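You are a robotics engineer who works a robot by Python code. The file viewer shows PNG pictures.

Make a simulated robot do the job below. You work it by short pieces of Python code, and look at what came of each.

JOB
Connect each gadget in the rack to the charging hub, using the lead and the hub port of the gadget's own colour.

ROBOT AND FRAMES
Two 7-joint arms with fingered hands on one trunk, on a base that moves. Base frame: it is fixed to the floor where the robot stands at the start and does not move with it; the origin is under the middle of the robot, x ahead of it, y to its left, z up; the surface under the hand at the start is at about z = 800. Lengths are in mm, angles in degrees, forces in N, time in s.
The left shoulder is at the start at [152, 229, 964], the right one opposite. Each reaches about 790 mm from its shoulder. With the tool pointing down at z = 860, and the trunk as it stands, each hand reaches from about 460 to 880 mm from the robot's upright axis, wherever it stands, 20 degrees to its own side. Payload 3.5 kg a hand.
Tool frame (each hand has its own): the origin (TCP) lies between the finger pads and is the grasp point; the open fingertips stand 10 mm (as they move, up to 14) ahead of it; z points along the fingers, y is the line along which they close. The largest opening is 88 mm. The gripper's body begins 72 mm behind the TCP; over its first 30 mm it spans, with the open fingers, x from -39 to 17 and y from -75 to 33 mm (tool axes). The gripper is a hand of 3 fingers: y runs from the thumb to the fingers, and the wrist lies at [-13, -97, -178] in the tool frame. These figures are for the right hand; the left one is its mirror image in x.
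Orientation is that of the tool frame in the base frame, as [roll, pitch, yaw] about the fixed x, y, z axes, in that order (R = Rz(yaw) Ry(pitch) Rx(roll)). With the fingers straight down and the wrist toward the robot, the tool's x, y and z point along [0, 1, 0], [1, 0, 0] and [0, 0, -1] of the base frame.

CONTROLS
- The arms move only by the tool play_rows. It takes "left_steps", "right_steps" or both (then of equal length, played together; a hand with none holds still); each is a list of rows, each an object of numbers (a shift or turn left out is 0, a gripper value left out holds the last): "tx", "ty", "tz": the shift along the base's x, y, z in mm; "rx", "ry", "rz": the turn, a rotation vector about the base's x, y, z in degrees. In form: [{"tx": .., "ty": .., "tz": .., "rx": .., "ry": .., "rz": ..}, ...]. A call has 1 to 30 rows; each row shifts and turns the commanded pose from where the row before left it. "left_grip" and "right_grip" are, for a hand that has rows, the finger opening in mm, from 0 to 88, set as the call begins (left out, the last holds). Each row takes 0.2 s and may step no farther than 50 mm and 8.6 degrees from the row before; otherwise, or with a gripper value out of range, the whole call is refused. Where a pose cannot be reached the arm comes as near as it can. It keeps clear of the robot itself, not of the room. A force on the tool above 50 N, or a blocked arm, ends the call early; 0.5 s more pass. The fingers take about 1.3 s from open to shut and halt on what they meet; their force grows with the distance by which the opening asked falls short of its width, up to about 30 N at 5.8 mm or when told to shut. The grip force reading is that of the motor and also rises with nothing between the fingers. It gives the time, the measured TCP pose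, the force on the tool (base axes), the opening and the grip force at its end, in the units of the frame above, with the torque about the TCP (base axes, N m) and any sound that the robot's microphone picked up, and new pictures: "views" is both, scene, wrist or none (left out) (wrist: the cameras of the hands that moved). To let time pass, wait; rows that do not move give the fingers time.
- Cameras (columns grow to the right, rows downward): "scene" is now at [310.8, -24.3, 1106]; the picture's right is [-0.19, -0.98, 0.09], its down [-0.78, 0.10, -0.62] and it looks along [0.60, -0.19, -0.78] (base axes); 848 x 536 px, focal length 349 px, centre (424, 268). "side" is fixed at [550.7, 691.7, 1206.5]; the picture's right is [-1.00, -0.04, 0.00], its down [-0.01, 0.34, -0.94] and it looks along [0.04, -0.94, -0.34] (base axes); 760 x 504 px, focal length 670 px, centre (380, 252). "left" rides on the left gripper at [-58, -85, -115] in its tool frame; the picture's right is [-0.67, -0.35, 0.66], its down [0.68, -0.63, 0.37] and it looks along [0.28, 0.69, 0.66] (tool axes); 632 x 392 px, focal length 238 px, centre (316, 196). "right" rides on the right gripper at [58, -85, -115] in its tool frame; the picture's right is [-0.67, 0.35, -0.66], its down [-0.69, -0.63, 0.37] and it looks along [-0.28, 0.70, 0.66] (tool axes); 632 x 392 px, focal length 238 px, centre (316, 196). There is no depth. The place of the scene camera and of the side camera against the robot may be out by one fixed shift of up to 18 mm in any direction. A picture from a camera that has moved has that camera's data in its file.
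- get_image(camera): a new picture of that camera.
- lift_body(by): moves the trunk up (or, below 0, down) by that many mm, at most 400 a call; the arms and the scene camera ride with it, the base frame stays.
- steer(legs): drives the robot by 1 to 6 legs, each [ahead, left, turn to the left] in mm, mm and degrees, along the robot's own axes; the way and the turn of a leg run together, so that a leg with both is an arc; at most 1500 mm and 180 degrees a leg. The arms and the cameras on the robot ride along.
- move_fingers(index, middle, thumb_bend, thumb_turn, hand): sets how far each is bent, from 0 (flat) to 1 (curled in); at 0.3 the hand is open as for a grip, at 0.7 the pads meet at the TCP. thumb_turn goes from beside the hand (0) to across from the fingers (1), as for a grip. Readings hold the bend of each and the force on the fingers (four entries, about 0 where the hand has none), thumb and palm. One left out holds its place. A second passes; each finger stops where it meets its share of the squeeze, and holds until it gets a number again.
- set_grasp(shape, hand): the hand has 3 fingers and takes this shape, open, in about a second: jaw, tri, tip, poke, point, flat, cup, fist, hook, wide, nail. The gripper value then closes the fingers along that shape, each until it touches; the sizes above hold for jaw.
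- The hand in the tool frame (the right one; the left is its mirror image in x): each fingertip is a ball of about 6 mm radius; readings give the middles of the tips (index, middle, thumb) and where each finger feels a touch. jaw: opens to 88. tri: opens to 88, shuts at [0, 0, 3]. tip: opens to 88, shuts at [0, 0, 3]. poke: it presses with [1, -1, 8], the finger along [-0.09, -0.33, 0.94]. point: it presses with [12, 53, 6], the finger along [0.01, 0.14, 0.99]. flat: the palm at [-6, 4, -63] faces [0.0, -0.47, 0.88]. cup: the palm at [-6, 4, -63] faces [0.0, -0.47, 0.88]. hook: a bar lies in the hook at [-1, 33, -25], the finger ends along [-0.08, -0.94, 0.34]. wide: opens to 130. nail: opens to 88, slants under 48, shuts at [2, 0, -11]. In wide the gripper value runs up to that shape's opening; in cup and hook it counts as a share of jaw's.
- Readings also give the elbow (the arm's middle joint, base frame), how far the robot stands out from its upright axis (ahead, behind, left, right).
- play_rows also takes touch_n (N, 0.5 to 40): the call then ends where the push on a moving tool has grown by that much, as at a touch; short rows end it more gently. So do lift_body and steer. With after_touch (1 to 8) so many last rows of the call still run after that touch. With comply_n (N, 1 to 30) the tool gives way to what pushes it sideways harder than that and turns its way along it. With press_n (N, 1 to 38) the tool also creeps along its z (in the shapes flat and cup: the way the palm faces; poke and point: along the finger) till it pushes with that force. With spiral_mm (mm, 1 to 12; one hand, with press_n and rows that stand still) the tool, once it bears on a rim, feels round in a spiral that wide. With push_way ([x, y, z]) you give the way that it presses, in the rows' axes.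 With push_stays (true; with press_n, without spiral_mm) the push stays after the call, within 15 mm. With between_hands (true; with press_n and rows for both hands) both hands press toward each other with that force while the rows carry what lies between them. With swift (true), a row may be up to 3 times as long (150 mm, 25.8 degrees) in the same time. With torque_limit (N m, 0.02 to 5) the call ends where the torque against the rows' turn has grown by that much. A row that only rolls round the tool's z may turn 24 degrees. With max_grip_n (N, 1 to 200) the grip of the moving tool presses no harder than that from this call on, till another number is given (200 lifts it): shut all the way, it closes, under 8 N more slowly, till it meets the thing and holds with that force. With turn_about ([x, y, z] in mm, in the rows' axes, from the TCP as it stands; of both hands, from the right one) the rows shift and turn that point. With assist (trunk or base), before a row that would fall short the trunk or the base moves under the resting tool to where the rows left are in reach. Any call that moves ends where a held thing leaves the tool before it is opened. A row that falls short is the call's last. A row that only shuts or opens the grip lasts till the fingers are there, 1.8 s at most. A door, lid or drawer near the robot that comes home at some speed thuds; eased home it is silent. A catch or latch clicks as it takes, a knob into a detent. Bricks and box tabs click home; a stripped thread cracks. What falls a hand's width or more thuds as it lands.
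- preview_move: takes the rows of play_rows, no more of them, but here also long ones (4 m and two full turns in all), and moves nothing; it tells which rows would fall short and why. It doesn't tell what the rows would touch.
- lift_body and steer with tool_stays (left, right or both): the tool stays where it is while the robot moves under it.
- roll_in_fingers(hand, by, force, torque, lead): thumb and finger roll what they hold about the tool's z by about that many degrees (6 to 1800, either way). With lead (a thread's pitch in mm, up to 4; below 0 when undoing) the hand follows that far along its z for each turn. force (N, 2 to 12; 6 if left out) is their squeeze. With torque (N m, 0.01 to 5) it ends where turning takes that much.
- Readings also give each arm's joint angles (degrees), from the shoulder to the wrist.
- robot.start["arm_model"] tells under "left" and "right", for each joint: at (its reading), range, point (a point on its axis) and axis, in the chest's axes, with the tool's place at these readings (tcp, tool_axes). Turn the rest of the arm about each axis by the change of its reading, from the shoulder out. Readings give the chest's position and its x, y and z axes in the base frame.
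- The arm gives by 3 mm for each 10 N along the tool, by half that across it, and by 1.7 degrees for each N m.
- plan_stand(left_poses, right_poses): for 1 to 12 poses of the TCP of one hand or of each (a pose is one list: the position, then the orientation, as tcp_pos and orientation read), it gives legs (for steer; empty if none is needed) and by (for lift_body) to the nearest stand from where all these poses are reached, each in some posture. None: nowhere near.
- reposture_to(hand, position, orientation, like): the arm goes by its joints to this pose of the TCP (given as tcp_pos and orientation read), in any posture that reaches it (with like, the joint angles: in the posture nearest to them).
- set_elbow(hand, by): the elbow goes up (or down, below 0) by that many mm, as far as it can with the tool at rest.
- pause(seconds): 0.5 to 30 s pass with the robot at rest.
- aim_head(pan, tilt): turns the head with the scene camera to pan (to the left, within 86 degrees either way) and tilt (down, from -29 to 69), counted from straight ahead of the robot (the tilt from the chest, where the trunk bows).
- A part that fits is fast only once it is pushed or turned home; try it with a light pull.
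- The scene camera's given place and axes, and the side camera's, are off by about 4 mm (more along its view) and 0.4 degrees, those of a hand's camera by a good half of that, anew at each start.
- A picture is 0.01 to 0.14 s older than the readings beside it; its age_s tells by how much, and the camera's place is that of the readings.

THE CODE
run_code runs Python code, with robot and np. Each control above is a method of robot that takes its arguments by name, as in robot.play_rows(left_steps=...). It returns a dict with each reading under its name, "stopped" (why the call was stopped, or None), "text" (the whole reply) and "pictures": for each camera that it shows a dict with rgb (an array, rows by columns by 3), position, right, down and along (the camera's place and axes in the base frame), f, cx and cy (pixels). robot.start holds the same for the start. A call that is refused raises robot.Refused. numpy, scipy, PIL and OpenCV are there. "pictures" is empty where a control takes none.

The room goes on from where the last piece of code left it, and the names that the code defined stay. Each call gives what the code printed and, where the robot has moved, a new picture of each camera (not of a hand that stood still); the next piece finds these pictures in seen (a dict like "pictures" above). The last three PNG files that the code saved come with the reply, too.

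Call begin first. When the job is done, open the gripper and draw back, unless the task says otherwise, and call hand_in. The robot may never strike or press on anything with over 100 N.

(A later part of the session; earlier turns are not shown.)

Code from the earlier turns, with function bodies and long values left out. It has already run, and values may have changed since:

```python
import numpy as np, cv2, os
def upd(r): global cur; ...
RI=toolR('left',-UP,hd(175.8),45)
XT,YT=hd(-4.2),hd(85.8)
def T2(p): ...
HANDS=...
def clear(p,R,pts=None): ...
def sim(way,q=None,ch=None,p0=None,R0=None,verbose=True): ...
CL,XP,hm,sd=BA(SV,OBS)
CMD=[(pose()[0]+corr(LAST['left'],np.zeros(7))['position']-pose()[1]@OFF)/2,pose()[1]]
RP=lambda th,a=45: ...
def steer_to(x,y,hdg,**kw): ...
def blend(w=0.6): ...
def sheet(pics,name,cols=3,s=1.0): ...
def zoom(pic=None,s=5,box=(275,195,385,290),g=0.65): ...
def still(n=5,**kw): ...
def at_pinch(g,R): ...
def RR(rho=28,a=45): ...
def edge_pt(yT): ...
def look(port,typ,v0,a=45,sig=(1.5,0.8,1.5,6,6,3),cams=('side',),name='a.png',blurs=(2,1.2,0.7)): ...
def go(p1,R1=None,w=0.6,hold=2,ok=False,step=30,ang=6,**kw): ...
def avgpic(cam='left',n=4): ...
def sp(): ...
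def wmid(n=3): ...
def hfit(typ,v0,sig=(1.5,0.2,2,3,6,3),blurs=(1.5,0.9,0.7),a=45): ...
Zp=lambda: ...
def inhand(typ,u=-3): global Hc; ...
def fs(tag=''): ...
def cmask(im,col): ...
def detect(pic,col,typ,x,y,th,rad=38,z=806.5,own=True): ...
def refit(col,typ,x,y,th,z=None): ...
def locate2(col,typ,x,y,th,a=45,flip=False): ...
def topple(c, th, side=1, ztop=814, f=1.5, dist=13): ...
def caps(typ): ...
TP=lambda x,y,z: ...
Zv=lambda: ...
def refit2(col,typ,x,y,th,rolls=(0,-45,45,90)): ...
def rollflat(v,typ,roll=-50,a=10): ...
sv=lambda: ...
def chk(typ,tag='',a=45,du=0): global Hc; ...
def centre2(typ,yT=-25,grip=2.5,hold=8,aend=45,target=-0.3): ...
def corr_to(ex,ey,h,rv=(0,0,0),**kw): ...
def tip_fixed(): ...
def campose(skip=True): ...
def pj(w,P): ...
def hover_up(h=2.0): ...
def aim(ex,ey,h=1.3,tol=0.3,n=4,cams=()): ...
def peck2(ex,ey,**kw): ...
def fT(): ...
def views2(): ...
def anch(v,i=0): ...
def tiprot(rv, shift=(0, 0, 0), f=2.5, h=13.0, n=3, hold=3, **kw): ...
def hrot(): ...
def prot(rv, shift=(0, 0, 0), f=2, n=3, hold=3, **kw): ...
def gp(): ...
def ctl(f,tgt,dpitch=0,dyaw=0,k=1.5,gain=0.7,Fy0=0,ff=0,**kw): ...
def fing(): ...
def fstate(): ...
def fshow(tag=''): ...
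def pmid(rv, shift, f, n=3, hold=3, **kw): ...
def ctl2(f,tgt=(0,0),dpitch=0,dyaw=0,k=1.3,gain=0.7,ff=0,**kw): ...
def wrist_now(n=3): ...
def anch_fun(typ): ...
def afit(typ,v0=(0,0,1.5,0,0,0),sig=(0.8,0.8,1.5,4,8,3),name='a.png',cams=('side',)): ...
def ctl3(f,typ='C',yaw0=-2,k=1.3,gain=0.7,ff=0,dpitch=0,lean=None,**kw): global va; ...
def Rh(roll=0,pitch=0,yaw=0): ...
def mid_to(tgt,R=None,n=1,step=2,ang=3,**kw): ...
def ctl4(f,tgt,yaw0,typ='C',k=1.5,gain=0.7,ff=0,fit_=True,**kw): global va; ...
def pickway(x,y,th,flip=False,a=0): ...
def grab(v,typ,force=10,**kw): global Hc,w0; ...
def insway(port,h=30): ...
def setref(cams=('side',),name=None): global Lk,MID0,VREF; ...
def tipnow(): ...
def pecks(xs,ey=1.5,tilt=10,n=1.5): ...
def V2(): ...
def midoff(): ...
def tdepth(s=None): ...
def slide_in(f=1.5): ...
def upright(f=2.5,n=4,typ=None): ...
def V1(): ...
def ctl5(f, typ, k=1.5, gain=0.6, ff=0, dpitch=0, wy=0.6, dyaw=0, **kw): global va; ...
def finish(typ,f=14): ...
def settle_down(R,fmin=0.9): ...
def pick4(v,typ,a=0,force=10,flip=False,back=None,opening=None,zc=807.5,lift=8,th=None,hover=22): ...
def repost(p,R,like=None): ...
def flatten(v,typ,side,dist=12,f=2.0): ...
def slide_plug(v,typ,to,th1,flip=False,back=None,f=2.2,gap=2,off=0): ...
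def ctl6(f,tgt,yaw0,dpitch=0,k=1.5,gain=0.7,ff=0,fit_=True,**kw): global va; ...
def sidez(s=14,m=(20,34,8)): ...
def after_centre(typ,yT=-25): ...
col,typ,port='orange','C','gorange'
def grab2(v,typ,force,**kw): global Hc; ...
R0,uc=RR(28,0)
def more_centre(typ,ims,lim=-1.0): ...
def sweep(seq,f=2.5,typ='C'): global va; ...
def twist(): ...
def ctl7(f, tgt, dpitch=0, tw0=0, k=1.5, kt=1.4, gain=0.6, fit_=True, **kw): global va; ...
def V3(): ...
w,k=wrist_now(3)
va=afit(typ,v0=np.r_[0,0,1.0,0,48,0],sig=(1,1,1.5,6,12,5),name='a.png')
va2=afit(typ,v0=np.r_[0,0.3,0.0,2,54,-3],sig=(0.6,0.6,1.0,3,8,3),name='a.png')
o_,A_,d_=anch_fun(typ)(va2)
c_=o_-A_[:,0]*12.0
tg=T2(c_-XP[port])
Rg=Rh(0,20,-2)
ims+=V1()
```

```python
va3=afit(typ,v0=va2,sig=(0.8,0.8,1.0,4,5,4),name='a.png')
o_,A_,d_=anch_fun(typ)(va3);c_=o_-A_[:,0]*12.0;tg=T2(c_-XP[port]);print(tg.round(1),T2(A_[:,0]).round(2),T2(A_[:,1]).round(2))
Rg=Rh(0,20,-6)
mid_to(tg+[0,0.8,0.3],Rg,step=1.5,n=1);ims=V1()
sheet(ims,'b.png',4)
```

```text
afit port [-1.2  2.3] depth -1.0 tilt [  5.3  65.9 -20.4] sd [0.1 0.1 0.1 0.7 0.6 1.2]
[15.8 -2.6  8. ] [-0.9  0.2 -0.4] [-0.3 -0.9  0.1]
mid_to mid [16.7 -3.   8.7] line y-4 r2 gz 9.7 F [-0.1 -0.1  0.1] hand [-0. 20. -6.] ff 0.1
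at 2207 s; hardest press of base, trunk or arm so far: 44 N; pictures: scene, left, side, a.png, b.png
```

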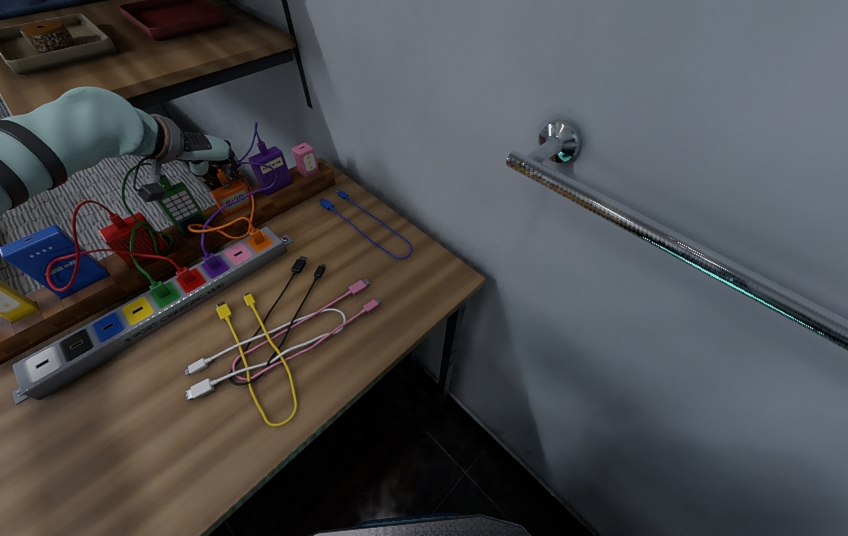

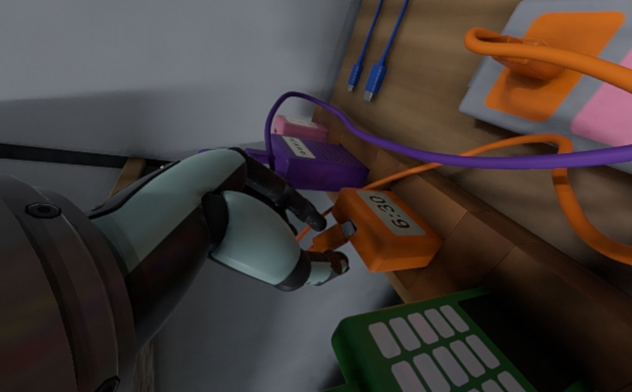

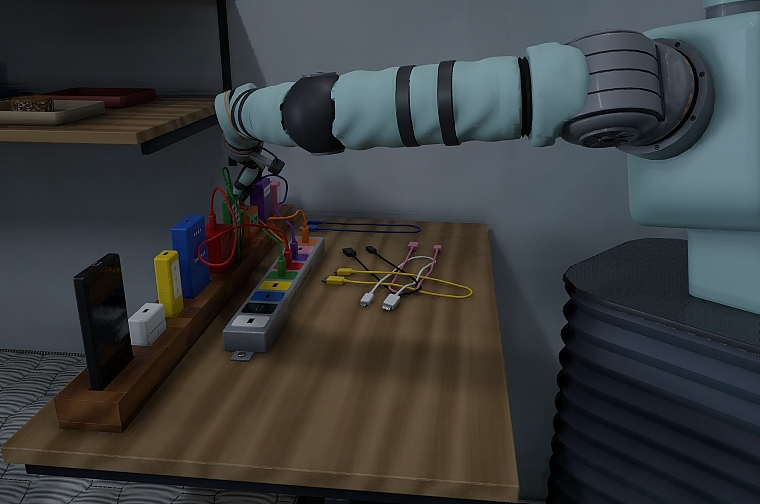

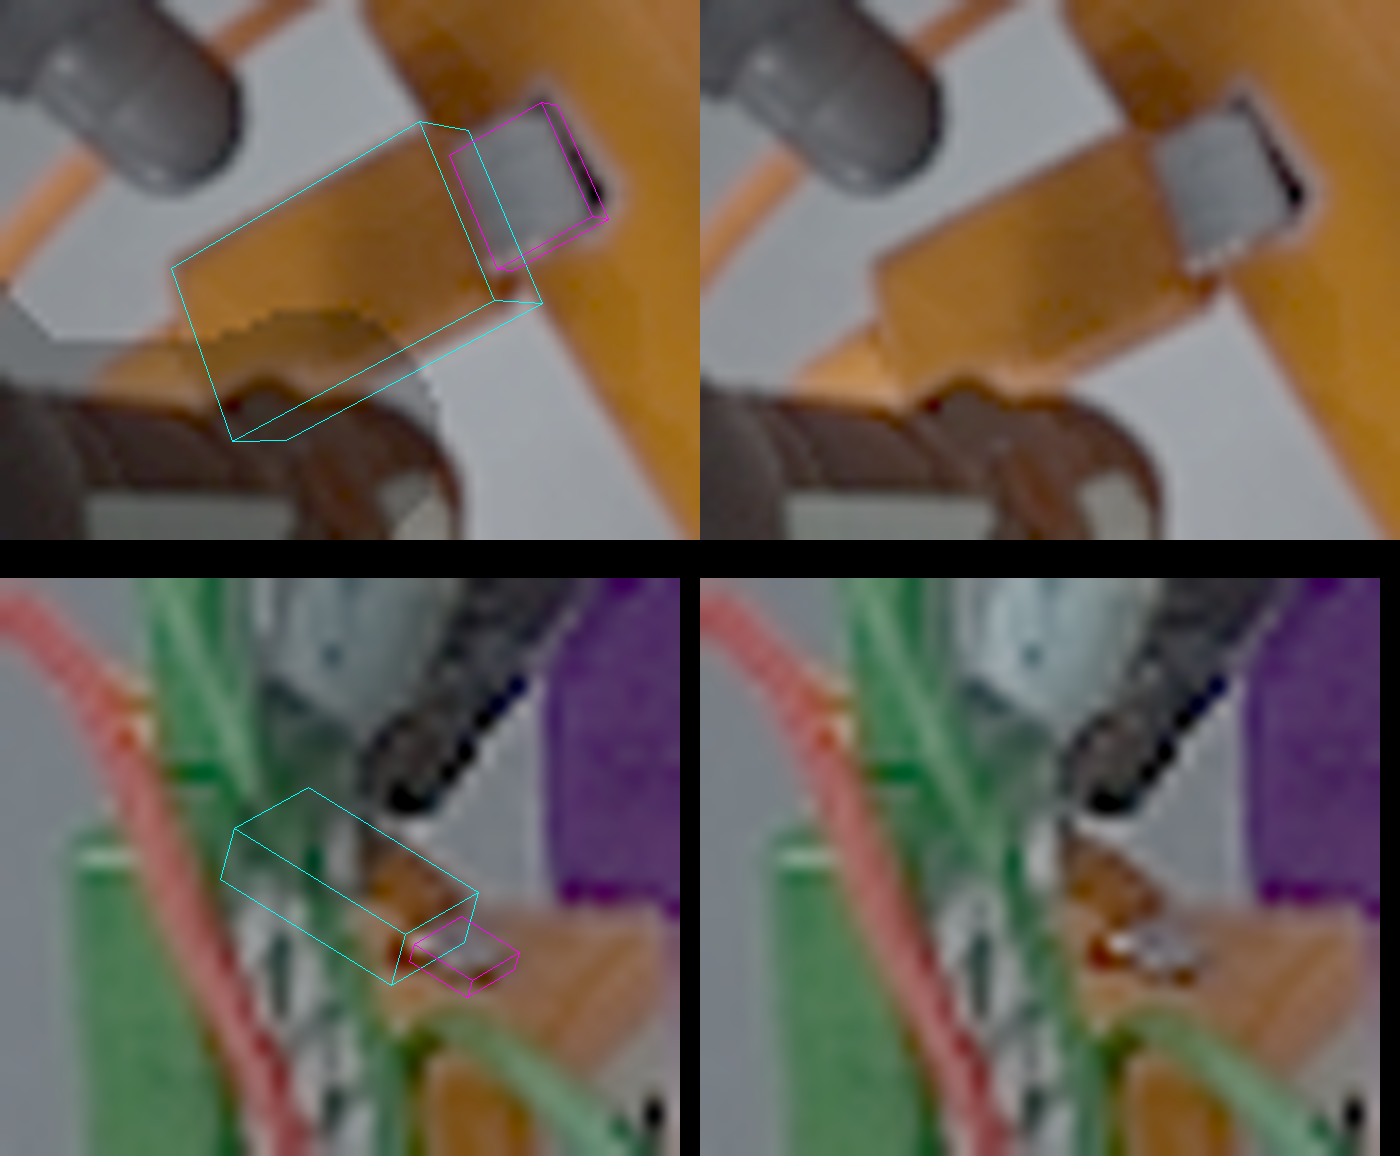

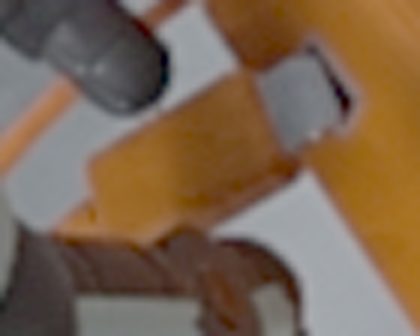

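```python
mid_to((15.8,-1.8,10.2),Rg,step=1);ims=V1()
still(10,left_grip=0,max_grip_n=5);fshow('shut tw %.1f'%twist());print(cur['left_fingertips'],cur['left_finger forces']);ims+=V1()
Hc=hfit('C',[1,wmid(3),0,0,0,0],sig=(1.5,0.2,2,4,6,3),a=10);print(Hc['v'].round(1))
sheet(ims+sidez(s=10,m=(26,30,14)),'b.png',4)
```

```text
mid_to mid [16.2 -2.   9.2] line y-4 r2 gz 10.2 F [0.1 0.  0.1] hand [-0. 20. -6.] ff 0.0  
shut tw 2.1 mid [15.6 -1.6  9.4] line y-7 r8 gz 10.7 F [0.2 0.  0.2] hand [-0. 20. -6.] ff 6.5  
[[-1.7, 10.2, 5.5], [8.3, -2.3, -47.5], [0.4, -11.5, 2.8]] [6.5, 0.0, 0.0, 0.1, 6.3, 0.0]
[ 2.  -0.  -1.8 -9.7 -5.8 -1.9]
at 2211 s; hardest press of base, trunk or arm so far: 44 N; pictures: scene, left, side, b.png
```

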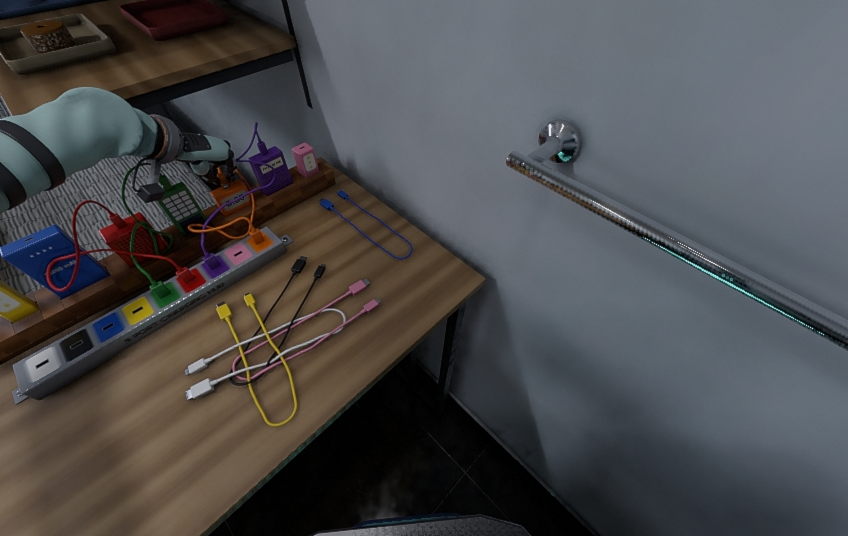

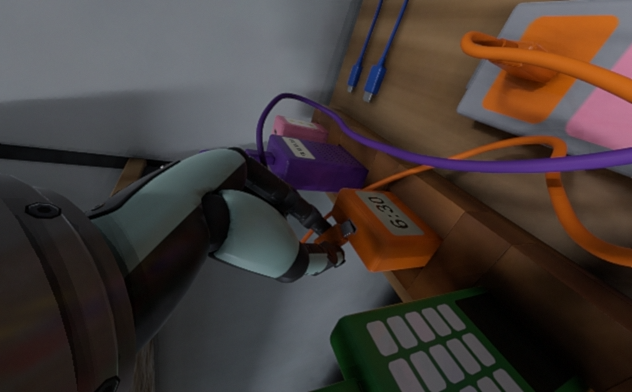

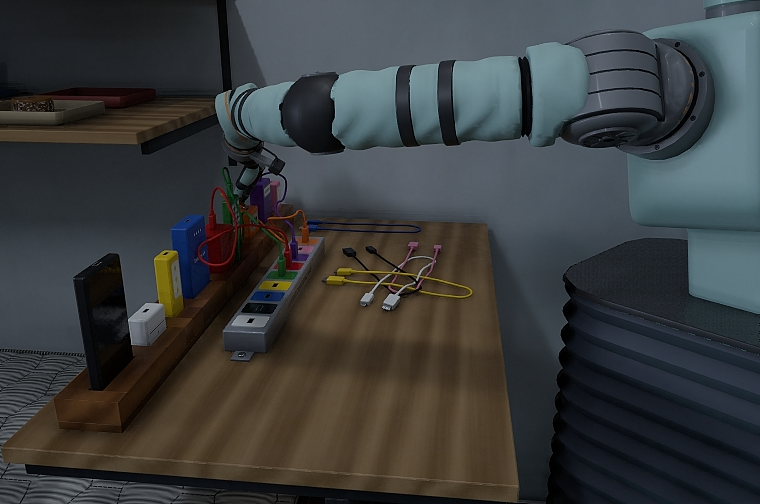

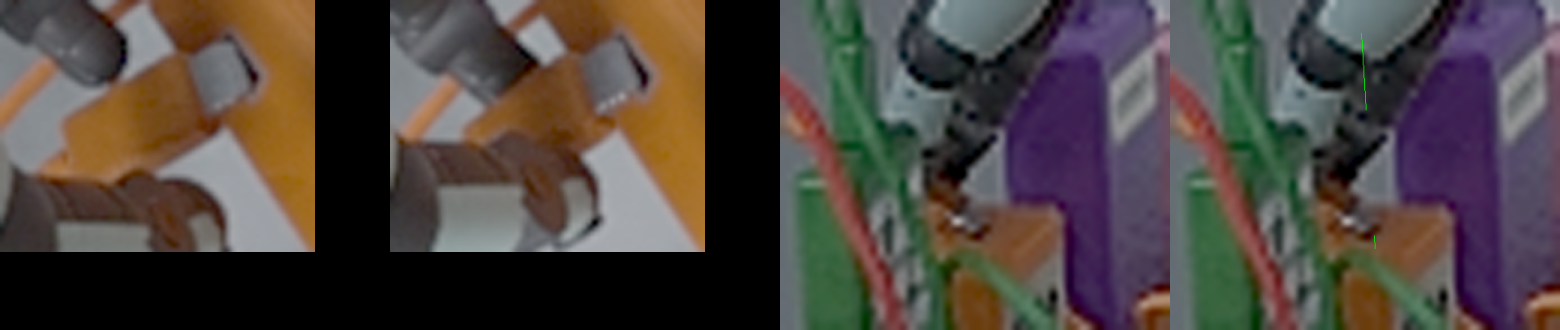

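```python
ims=[]
for lam,pit,yw,ym in ((50,12,-5,-1.0),(42,4,-4,-0.4),(35,-2,-3,0.0)):
    mid_to((17.9*np.sin(np.radians(lam)),ym,17.9*np.cos(np.radians(lam))-0.3),Rh(0,pit,yw),step=1.2,ang=3);ims+=V1()
for lam in (28,21):
    s=fstate();d=np.array([17.6*np.sin(np.radians(lam)),0.4])-s['mid'][:2];d=np.clip(d,-2.4,2.4)
    pmid([0,0,0],XT*d[0]+YT*d[1],1.3,n=4,hold=2);fshow('piv tw %.1f'%twist());ims+=V1()
sheet(ims+sidez(s=10,m=(26,30,14))[1:],'b.png',3)
```

```text
mid_to mid [13.2 -0.7 11. ] line y-5 r8 gz 12.3 F [ 0.2 -0.2  0.1] hand [-0. 12. -5.] ff 6.3  
mid_to mid [10.2 -1.4 14.3] line y-3 r9 gz 15.6 F [-0.1 -0.3 -0.2] hand [ 0.  4. -4.] ff 6.3  
mid_to mid [12.1 -0.1 13.4] line y-1 r9 gz 14.6 F [-0.2  0.1  0. ] hand [ 0. -2. -3.] ff 6.4  
piv tw 1.5 mid [ 9.3  1.1 11.7] line y-0 r7 gz 12.6 F [ 1.3 -0.5  1.5] hand [ 0. -2. -3.] ff 6.4  
piv tw 1.5 mid [ 7.   0.3 12.8] line y-1 r7 gz 13.7 F [ 1.6 -0.   2. ] hand [ 0. -2. -3.] ff 6.0
at 2218 s; hardest press of base, trunk or arm so far: 44 N; pictures: scene, left, side, b.png
```

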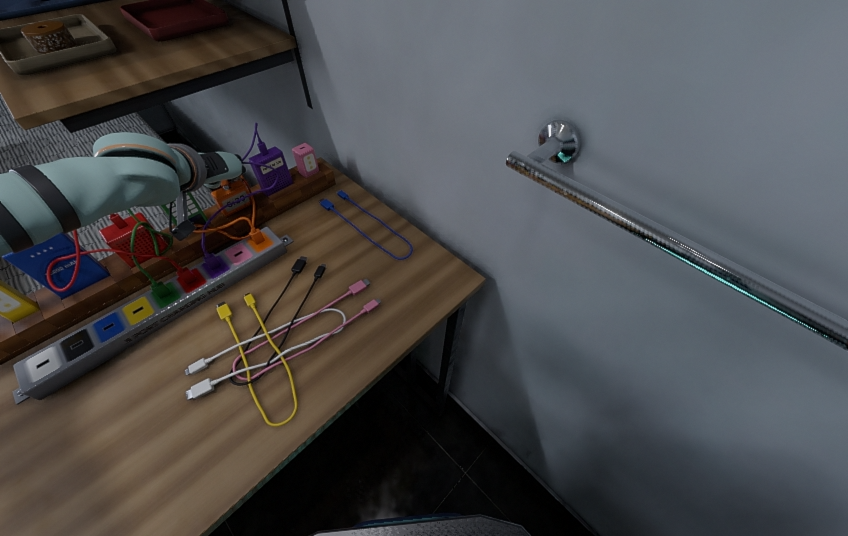

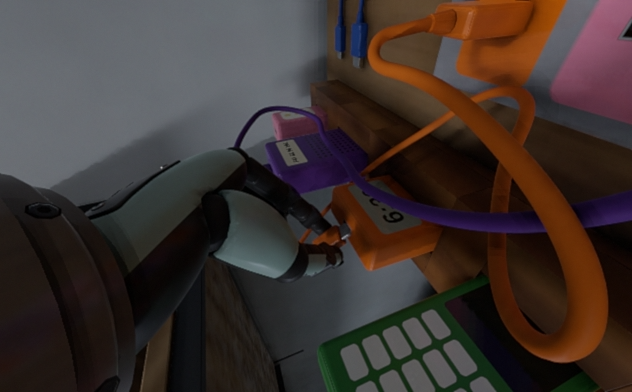

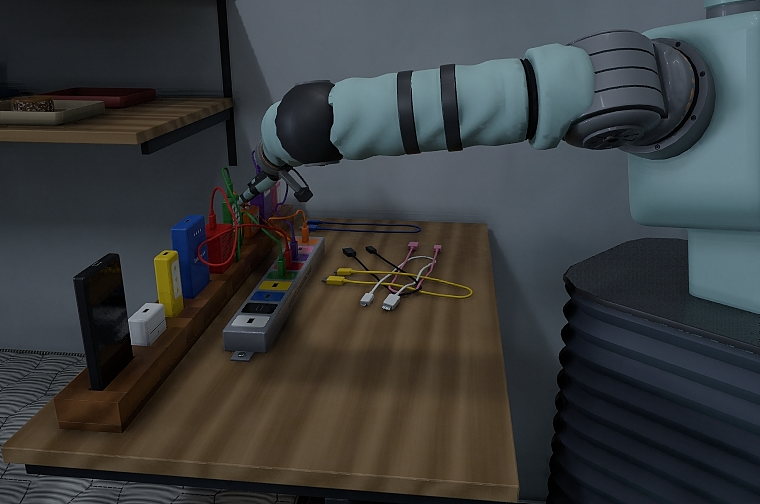

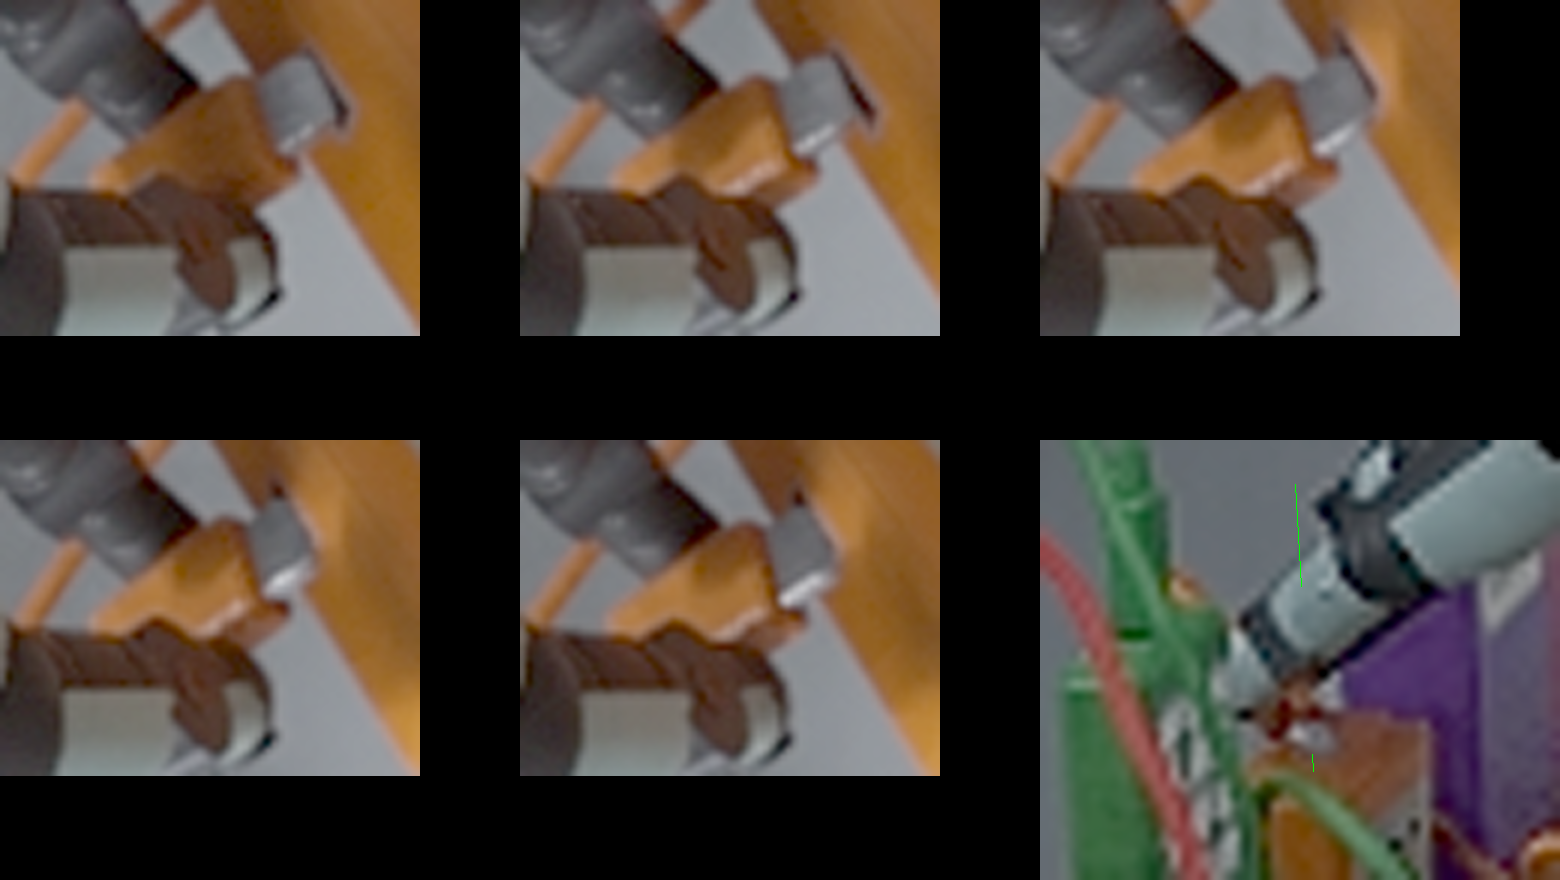

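```python
ims=[]
for dx,dp in ((-2.0,1),(-2.0,1),(-2.0,2),(-1.5,2)):
    s=fstate();dy=float(np.clip(0.6*(0.0-s['mid'][1]),-0.6,0.6))
    pmid(YT*dp,XT*dx+YT*dy,1.3,n=4,hold=2,max_grip_n=3.5);fshow('piv tw %.1f'%twist());ims+=V1()
va=afit(typ,v0=np.r_[0,0.3,0.5,3,10,0],sig=(1.2,0.8,1.5,5,10,4),name='a.png')
sheet(ims+sidez(s=10,m=(26,30,14))[1:],'b.png',3)
```

```text
piv tw 1.7 mid [ 5.   0.3 14.1] line y-4 r5 gz 14.5 F [ 1.8 -0.6  2.2] hand [-0. -1. -3.] ff 5.6  
piv tw 2.9 mid [ 2.3 -0.6 15.6] line y-7 r7 gz 15.6 F [ 2.3 -0.1  2.6] hand [-0. -0. -3.] ff 5.3  
piv tw 2.9 mid [ 1.6  0.7 16.1] line y-7 r7 gz 16.2 F [ 2.5 -0.5  2.7] hand [-0.  2. -3.] ff 5.2  
piv tw 3.5 mid [-0.6 -1.1 16.5] line y-7 r9 gz 17.0 F [ 2.3 -0.1  2.1] hand [-0.  4. -3.] ff 5.3  
afit port [-1.7  0.4] depth 0.0 tilt [10.  18.  -6.3] sd [0.3 0.2 0.1 1.  1.2 1.8]
at 2224 s; hardest press of base, trunk or arm so far: 44 N; pictures: scene, left, side, a.png, b.png
```

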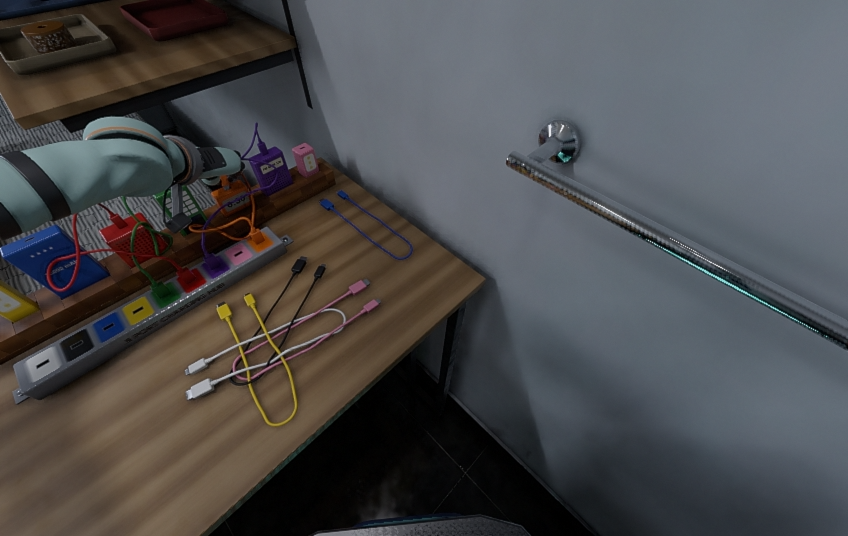

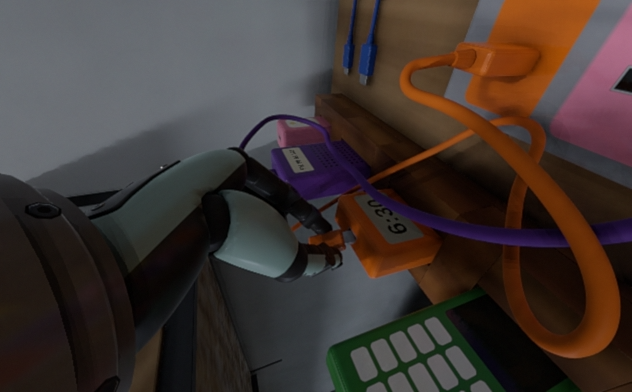

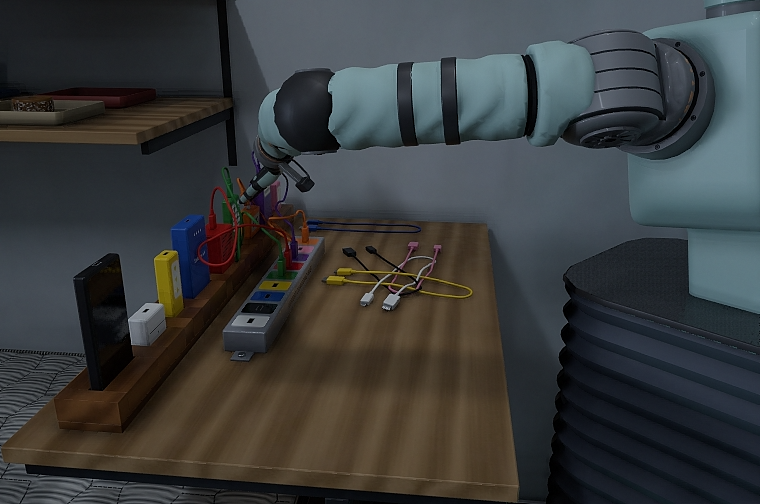

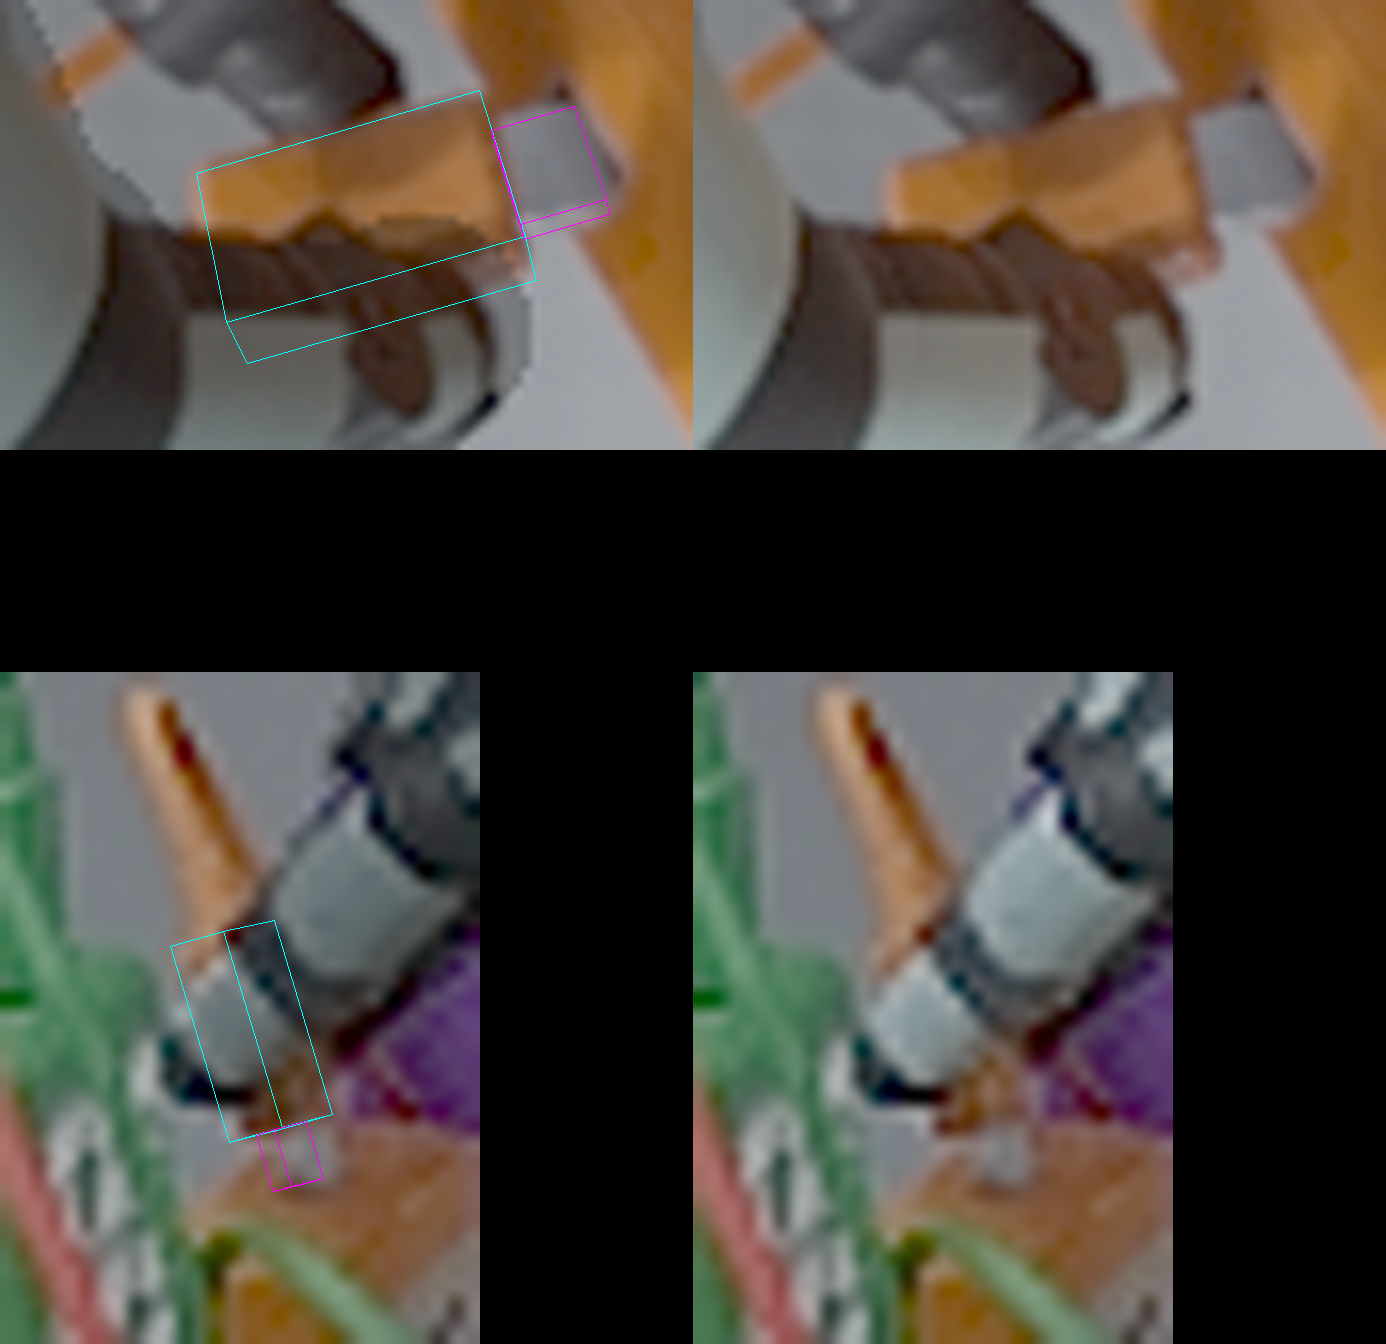

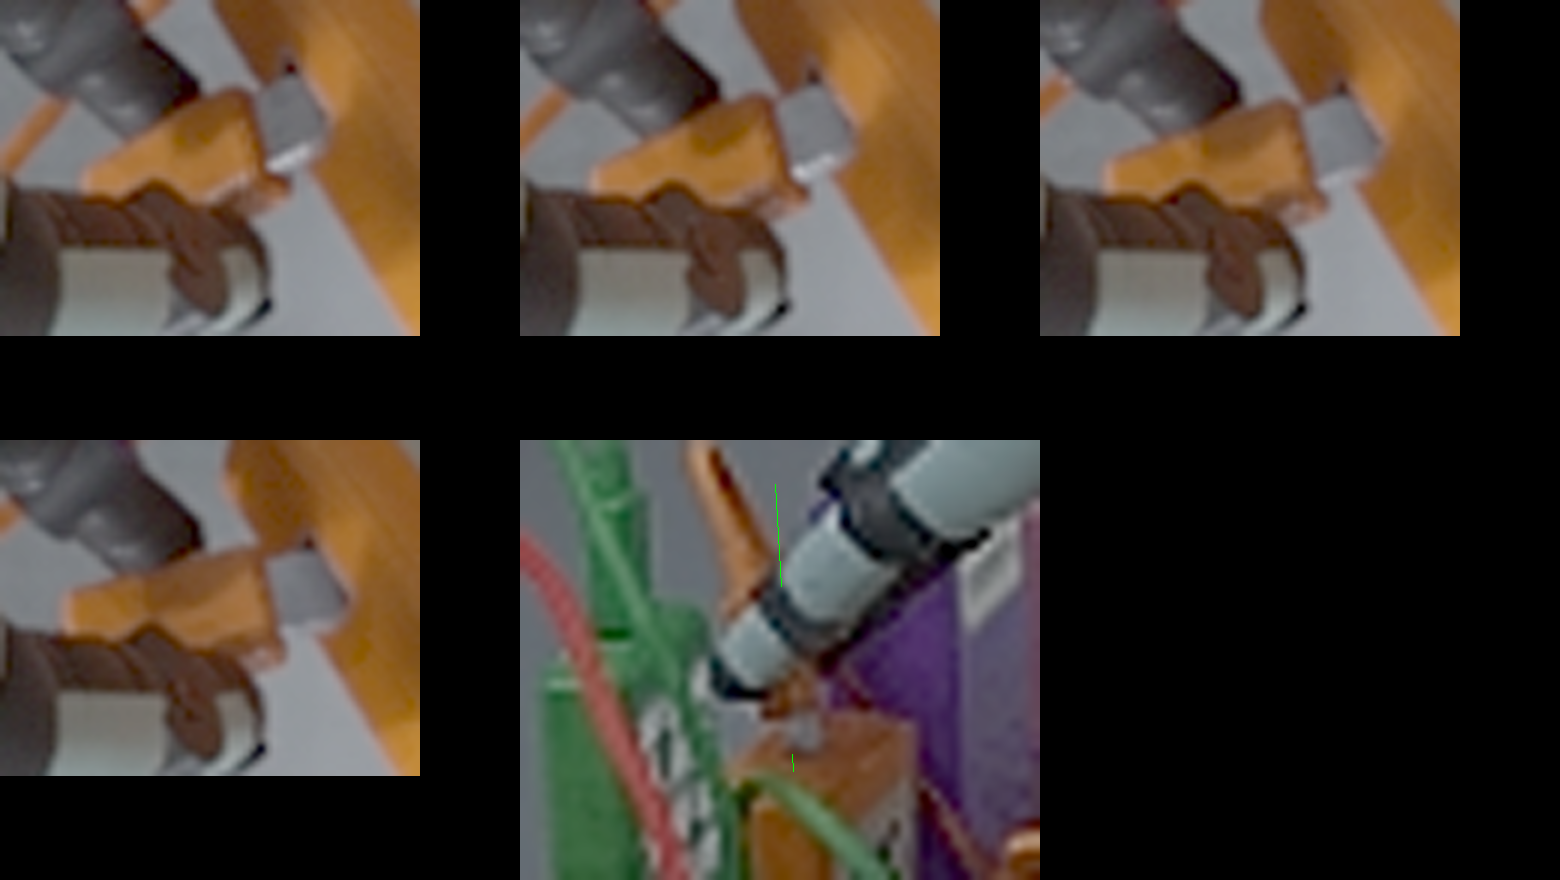

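```python
pmid([0,0,0],XT*1.8,1,n=2,hold=2,max_grip_n=7);fshow('rel tw %.1f'%twist());still(1);blend(1.0)
go(CMD[0]+[0,0,3],step=1,w=0.0,hold=3);fshow('lift')
if fT()[2]>-0.6:
    go(CMD[0]+[0,0,15],step=3,w=0.3,hold=3);fshow('air tw %.1f'%twist())
    Lk=look(port,typ,[1,0,-2,0,0,0],a=30,sig=(2,0.6,1.5,6,8,4),cams=('side',));print(cur['left_fingertips'])
```

```text
rel tw 0.6 mid [ 0.5  0.1 15.4] line y-2 r3 gz 15.7 F [-0.   0.2  0.4] hand [-0.  4. -3.] ff 9.5  
lift mid [ 1.9 -0.  18.1] line y-1 r3 gz 18.4 F [-0.3  0.3 -0.2] hand [-0.  4. -3.] ff 9.5  
air tw 0.6 mid [ 0.8  0.4 33.2] line y-1 r3 gz 33.5 F [-0.   0.4 -0. ] hand [-0.  4. -3.] ff 9.5  
cam fix [ 0.8 -2.7 -1.3] 2 rms 0.07
hand [ -0.   -0.4  -2.8   9.7 -12.5  -3.2] shift [-0.3 -0.1  0. ] | tip-port (x,y,z) [-5.11, -1.17, 16.65] tilt [  3.9  31.3 -12.9] tool-cmd [ 0.8 -2.3 -1.4]
[[0.0, 9.3, 4.3], [8.2, -2.4, -48.7], [0.6, -11.3, 3.0]]
at 2228 s; hardest press of base, trunk or arm so far: 44 N; pictures: scene, left, side, a.png
```

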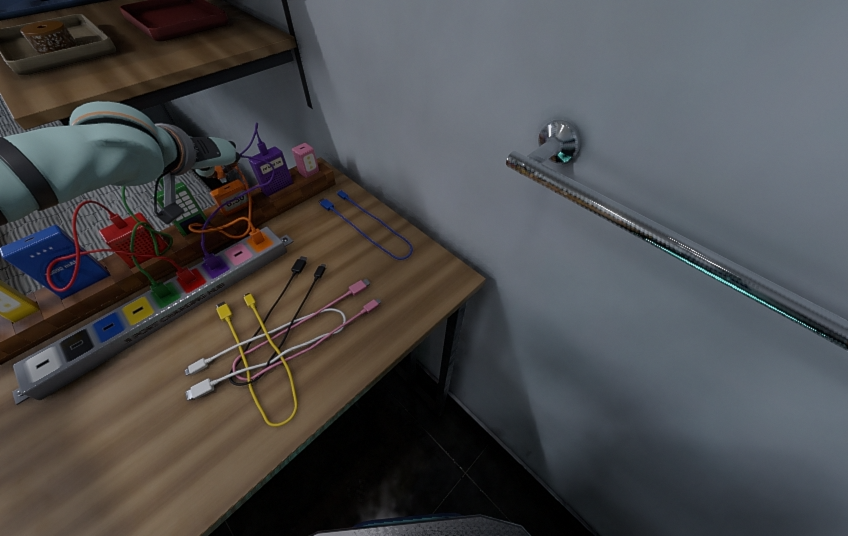

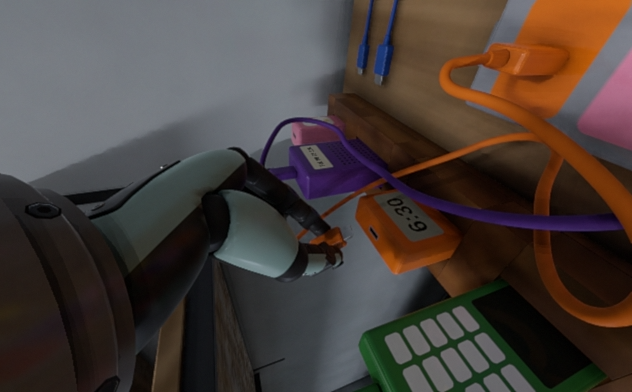

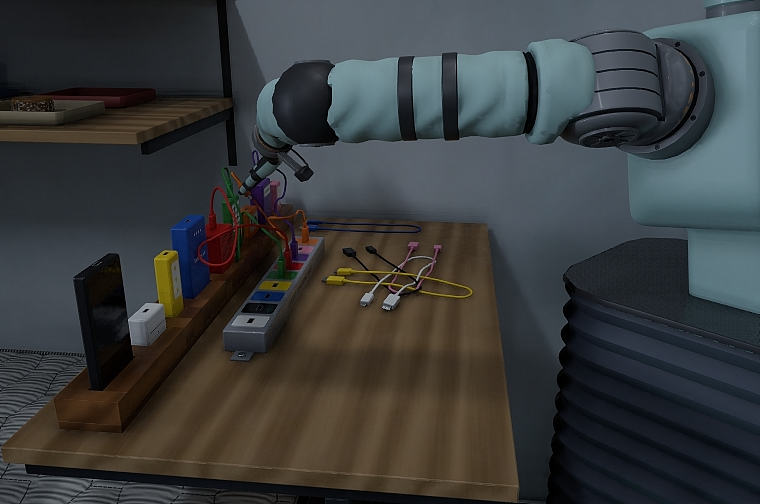

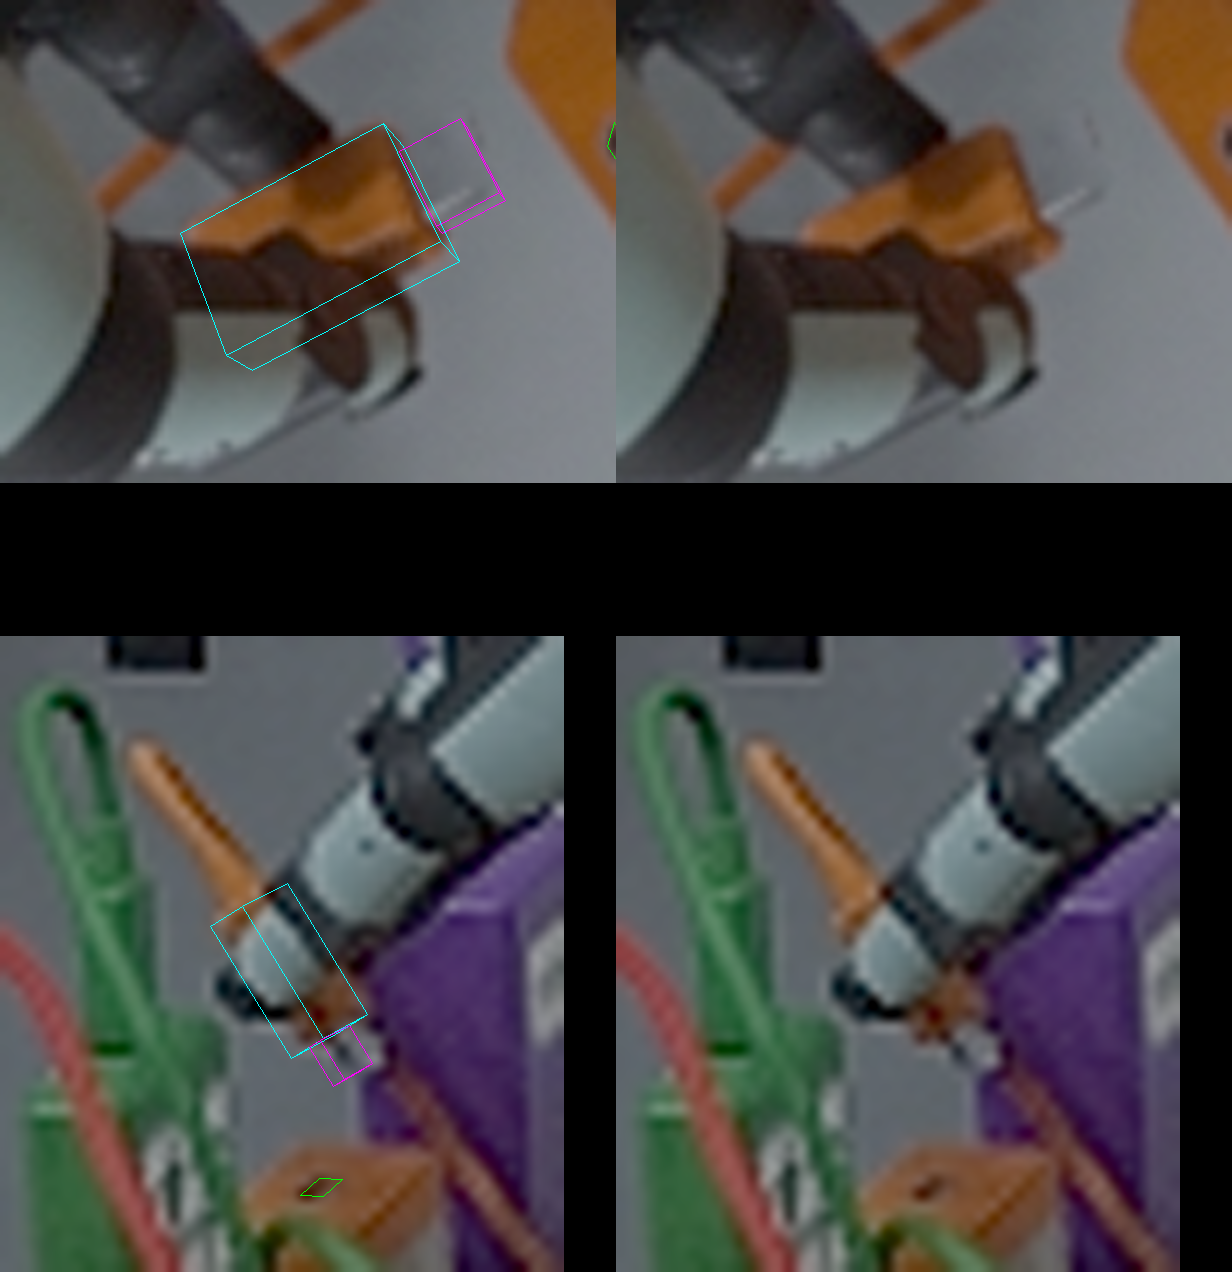

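```python
Hc['v']=np.array([0,-0.4,-2.8,5,0,-2]);print(chk('C','air',17).round(1))
for yT_ in (-25,-60):
    print(yT_,[(a,clear(*at_pinch(edge_pt(yT_)+RR(28)[1]*3.5,RR(28,a)[0]))) for a in (45,52,58)])
print(HANDS)
go(*at_pinch([805,-421,965],RI),step=10);go(*at_pinch([690,-405,975],RI),step=15);chk('C','out',17)
go(*at_pinch([650,-350,960],RI),step=15);chk('C','out',17)
```

```text
air t 2227.9 ff 9.5 gf 6.4 w 2.4 hand [-0.4 -0.4 -3.   7.3 -2.5 -5.9] tips [0.0, 9.3, 4.3] [0.6, -11.3, 3.0]
[-0.4 -0.4 -3.   7.3 -2.5 -5.9]
-25 [(45, (6.9, 'hub', 'h10')), (52, (3.3, 'hub', 'h10')), (58, (0.1, 'hub', 'h10'))]
-60 [(45, (6.9, 'hub', 'h10')), (52, (3.3, 'hub', 'h10')), (58, (-0.0, 'hub', 'h10'))]
[([13, -97, -178], 48), ([13, -70, -140], 42), ([12, -45, -108], 32), ([-58, -85, -115], 26), ([5, -5, -85], 24), ([5, 20, -72], 20), ([0, -35, -70], 22), ([0, -32, -45], 12), ([0, 38, -35], 11), ([8, 22, -30], 10), ([8, 0, -30], 9), ([0, -25, -18], 9), ([0, 28, -12], 9)]
out t 2231.7 ff 9.5 gf 7.0 w 2.4 hand [ 0.2 -0.3 -2.3  4.8 -7.9 -4.9] tips [0.0, 9.3, 4.3] [0.6, -11.3, 3.0]
out t 2233.2 ff 9.4 gf 7.2 w 2.4 hand [  0.3  -0.3  -2.3   3.6 -10.1  -5.9] tips [0.0, 9.3, 4.3] [0.6, -11.3, 3.0]
at 2233 s; hardest press of base, trunk or arm so far: 44 N; pictures: scene, left, side
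```

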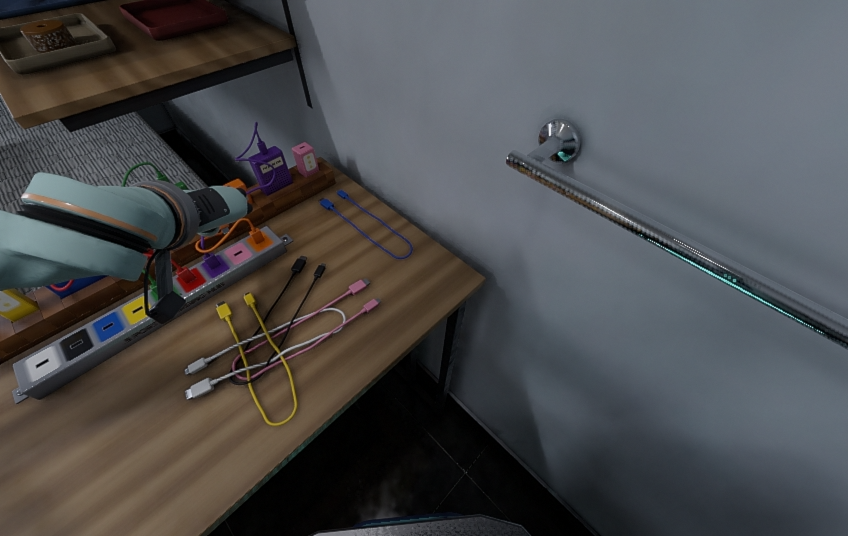

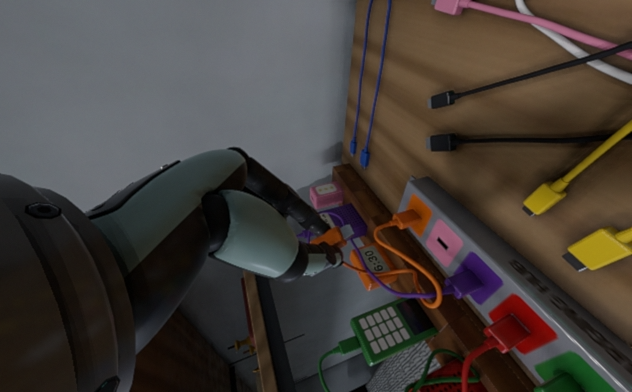

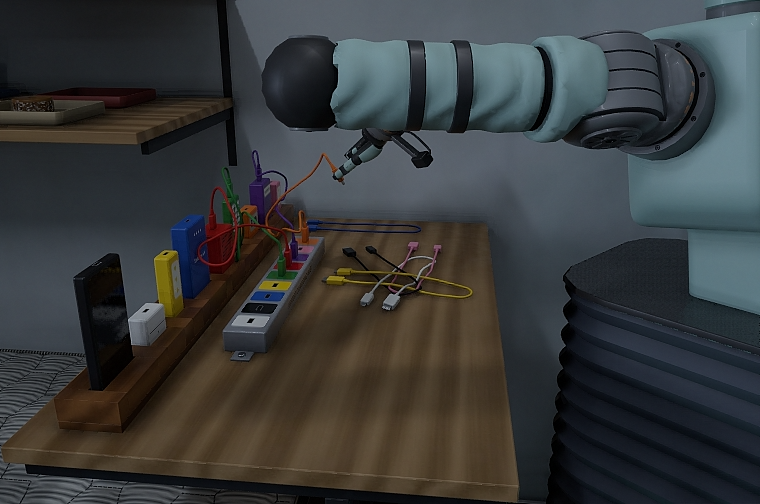

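```python
Hc['v'][4]+=17;chk('C','a0',0)
steer_to(90,-95,-44.5,tool_stays='left');steer_to(90,-95,-20,tool_stays='left')
go(*at_pinch([640,-260,935],RI),step=15);chk('C','l',0)
go(*at_pinch([640,-170,890],RP(-110,10)),step=15);chk('C','l',0)
print(cur['left_joint angles'],cur['left_elbow'])
print(sim([at_pinch(edge_pt(-85)+uc*20,RR(28,0)[0]),at_pinch(edge_pt(-85)+uc*5,RR(28,48)[0])]))
```

```text
a0 t 2233.2 ff 9.4 gf 7.2 w 2.4 hand [-0.4 -0.2 -2.4  0.4  5.6 -6.5] tips [0.0, 9.3, 4.3] [0.6, -11.3, 3.0]
steer None [92.8, -95.1, -44.8] [594.0, 257.0, 523.0, 370.0]
steer None [91.0, -96.2, -19.6] [627.0, 254.0, 340.0, 371.0]
l t 2242.0 ff 9.4 gf 6.9 w 2.5 hand [-0.1 -0.2 -2.5 -3.3  3.  -8.3] tips [0.0, 9.3, 4.3] [2.2, -11.7, 3.3]
l t 2246.1 ff 8.7 gf 7.0 w 0.9 hand [-0.2 -0.1 -3.1 -3.6  1.8 -5.6] tips [0.0, 9.3, 4.3] [0.2, -10.8, 3.8]
[65.7, 53.1, -54.3, 112.2, 69.9, -88.5, 99.6] [522.8, 191.2, 1042.1]
   [ 695.4 -136.3  850.6] q [  58.   45.  -63.  109.   30. -104.  123.] err 0.0 elb [504. 174. 985.] (30.3, 'hub', 'h12')
   [ 703.  -134.6  836.5] q [ 41.  57. -55. 101. -27. -31. 149.] err 0.1 elb [454. 262. 971.] (6.9, 'hub', 'h10')
(array([ 40.5,  56.9, -54.7, 101.2, -26.9, -31.1, 149.2]), np.float64(0.13166020640618237), (6.9, 'hub', 'h10'))
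at 2246 s; hardest press of base, trunk or arm so far: 44 N; pictures: scene, right, left, side
```

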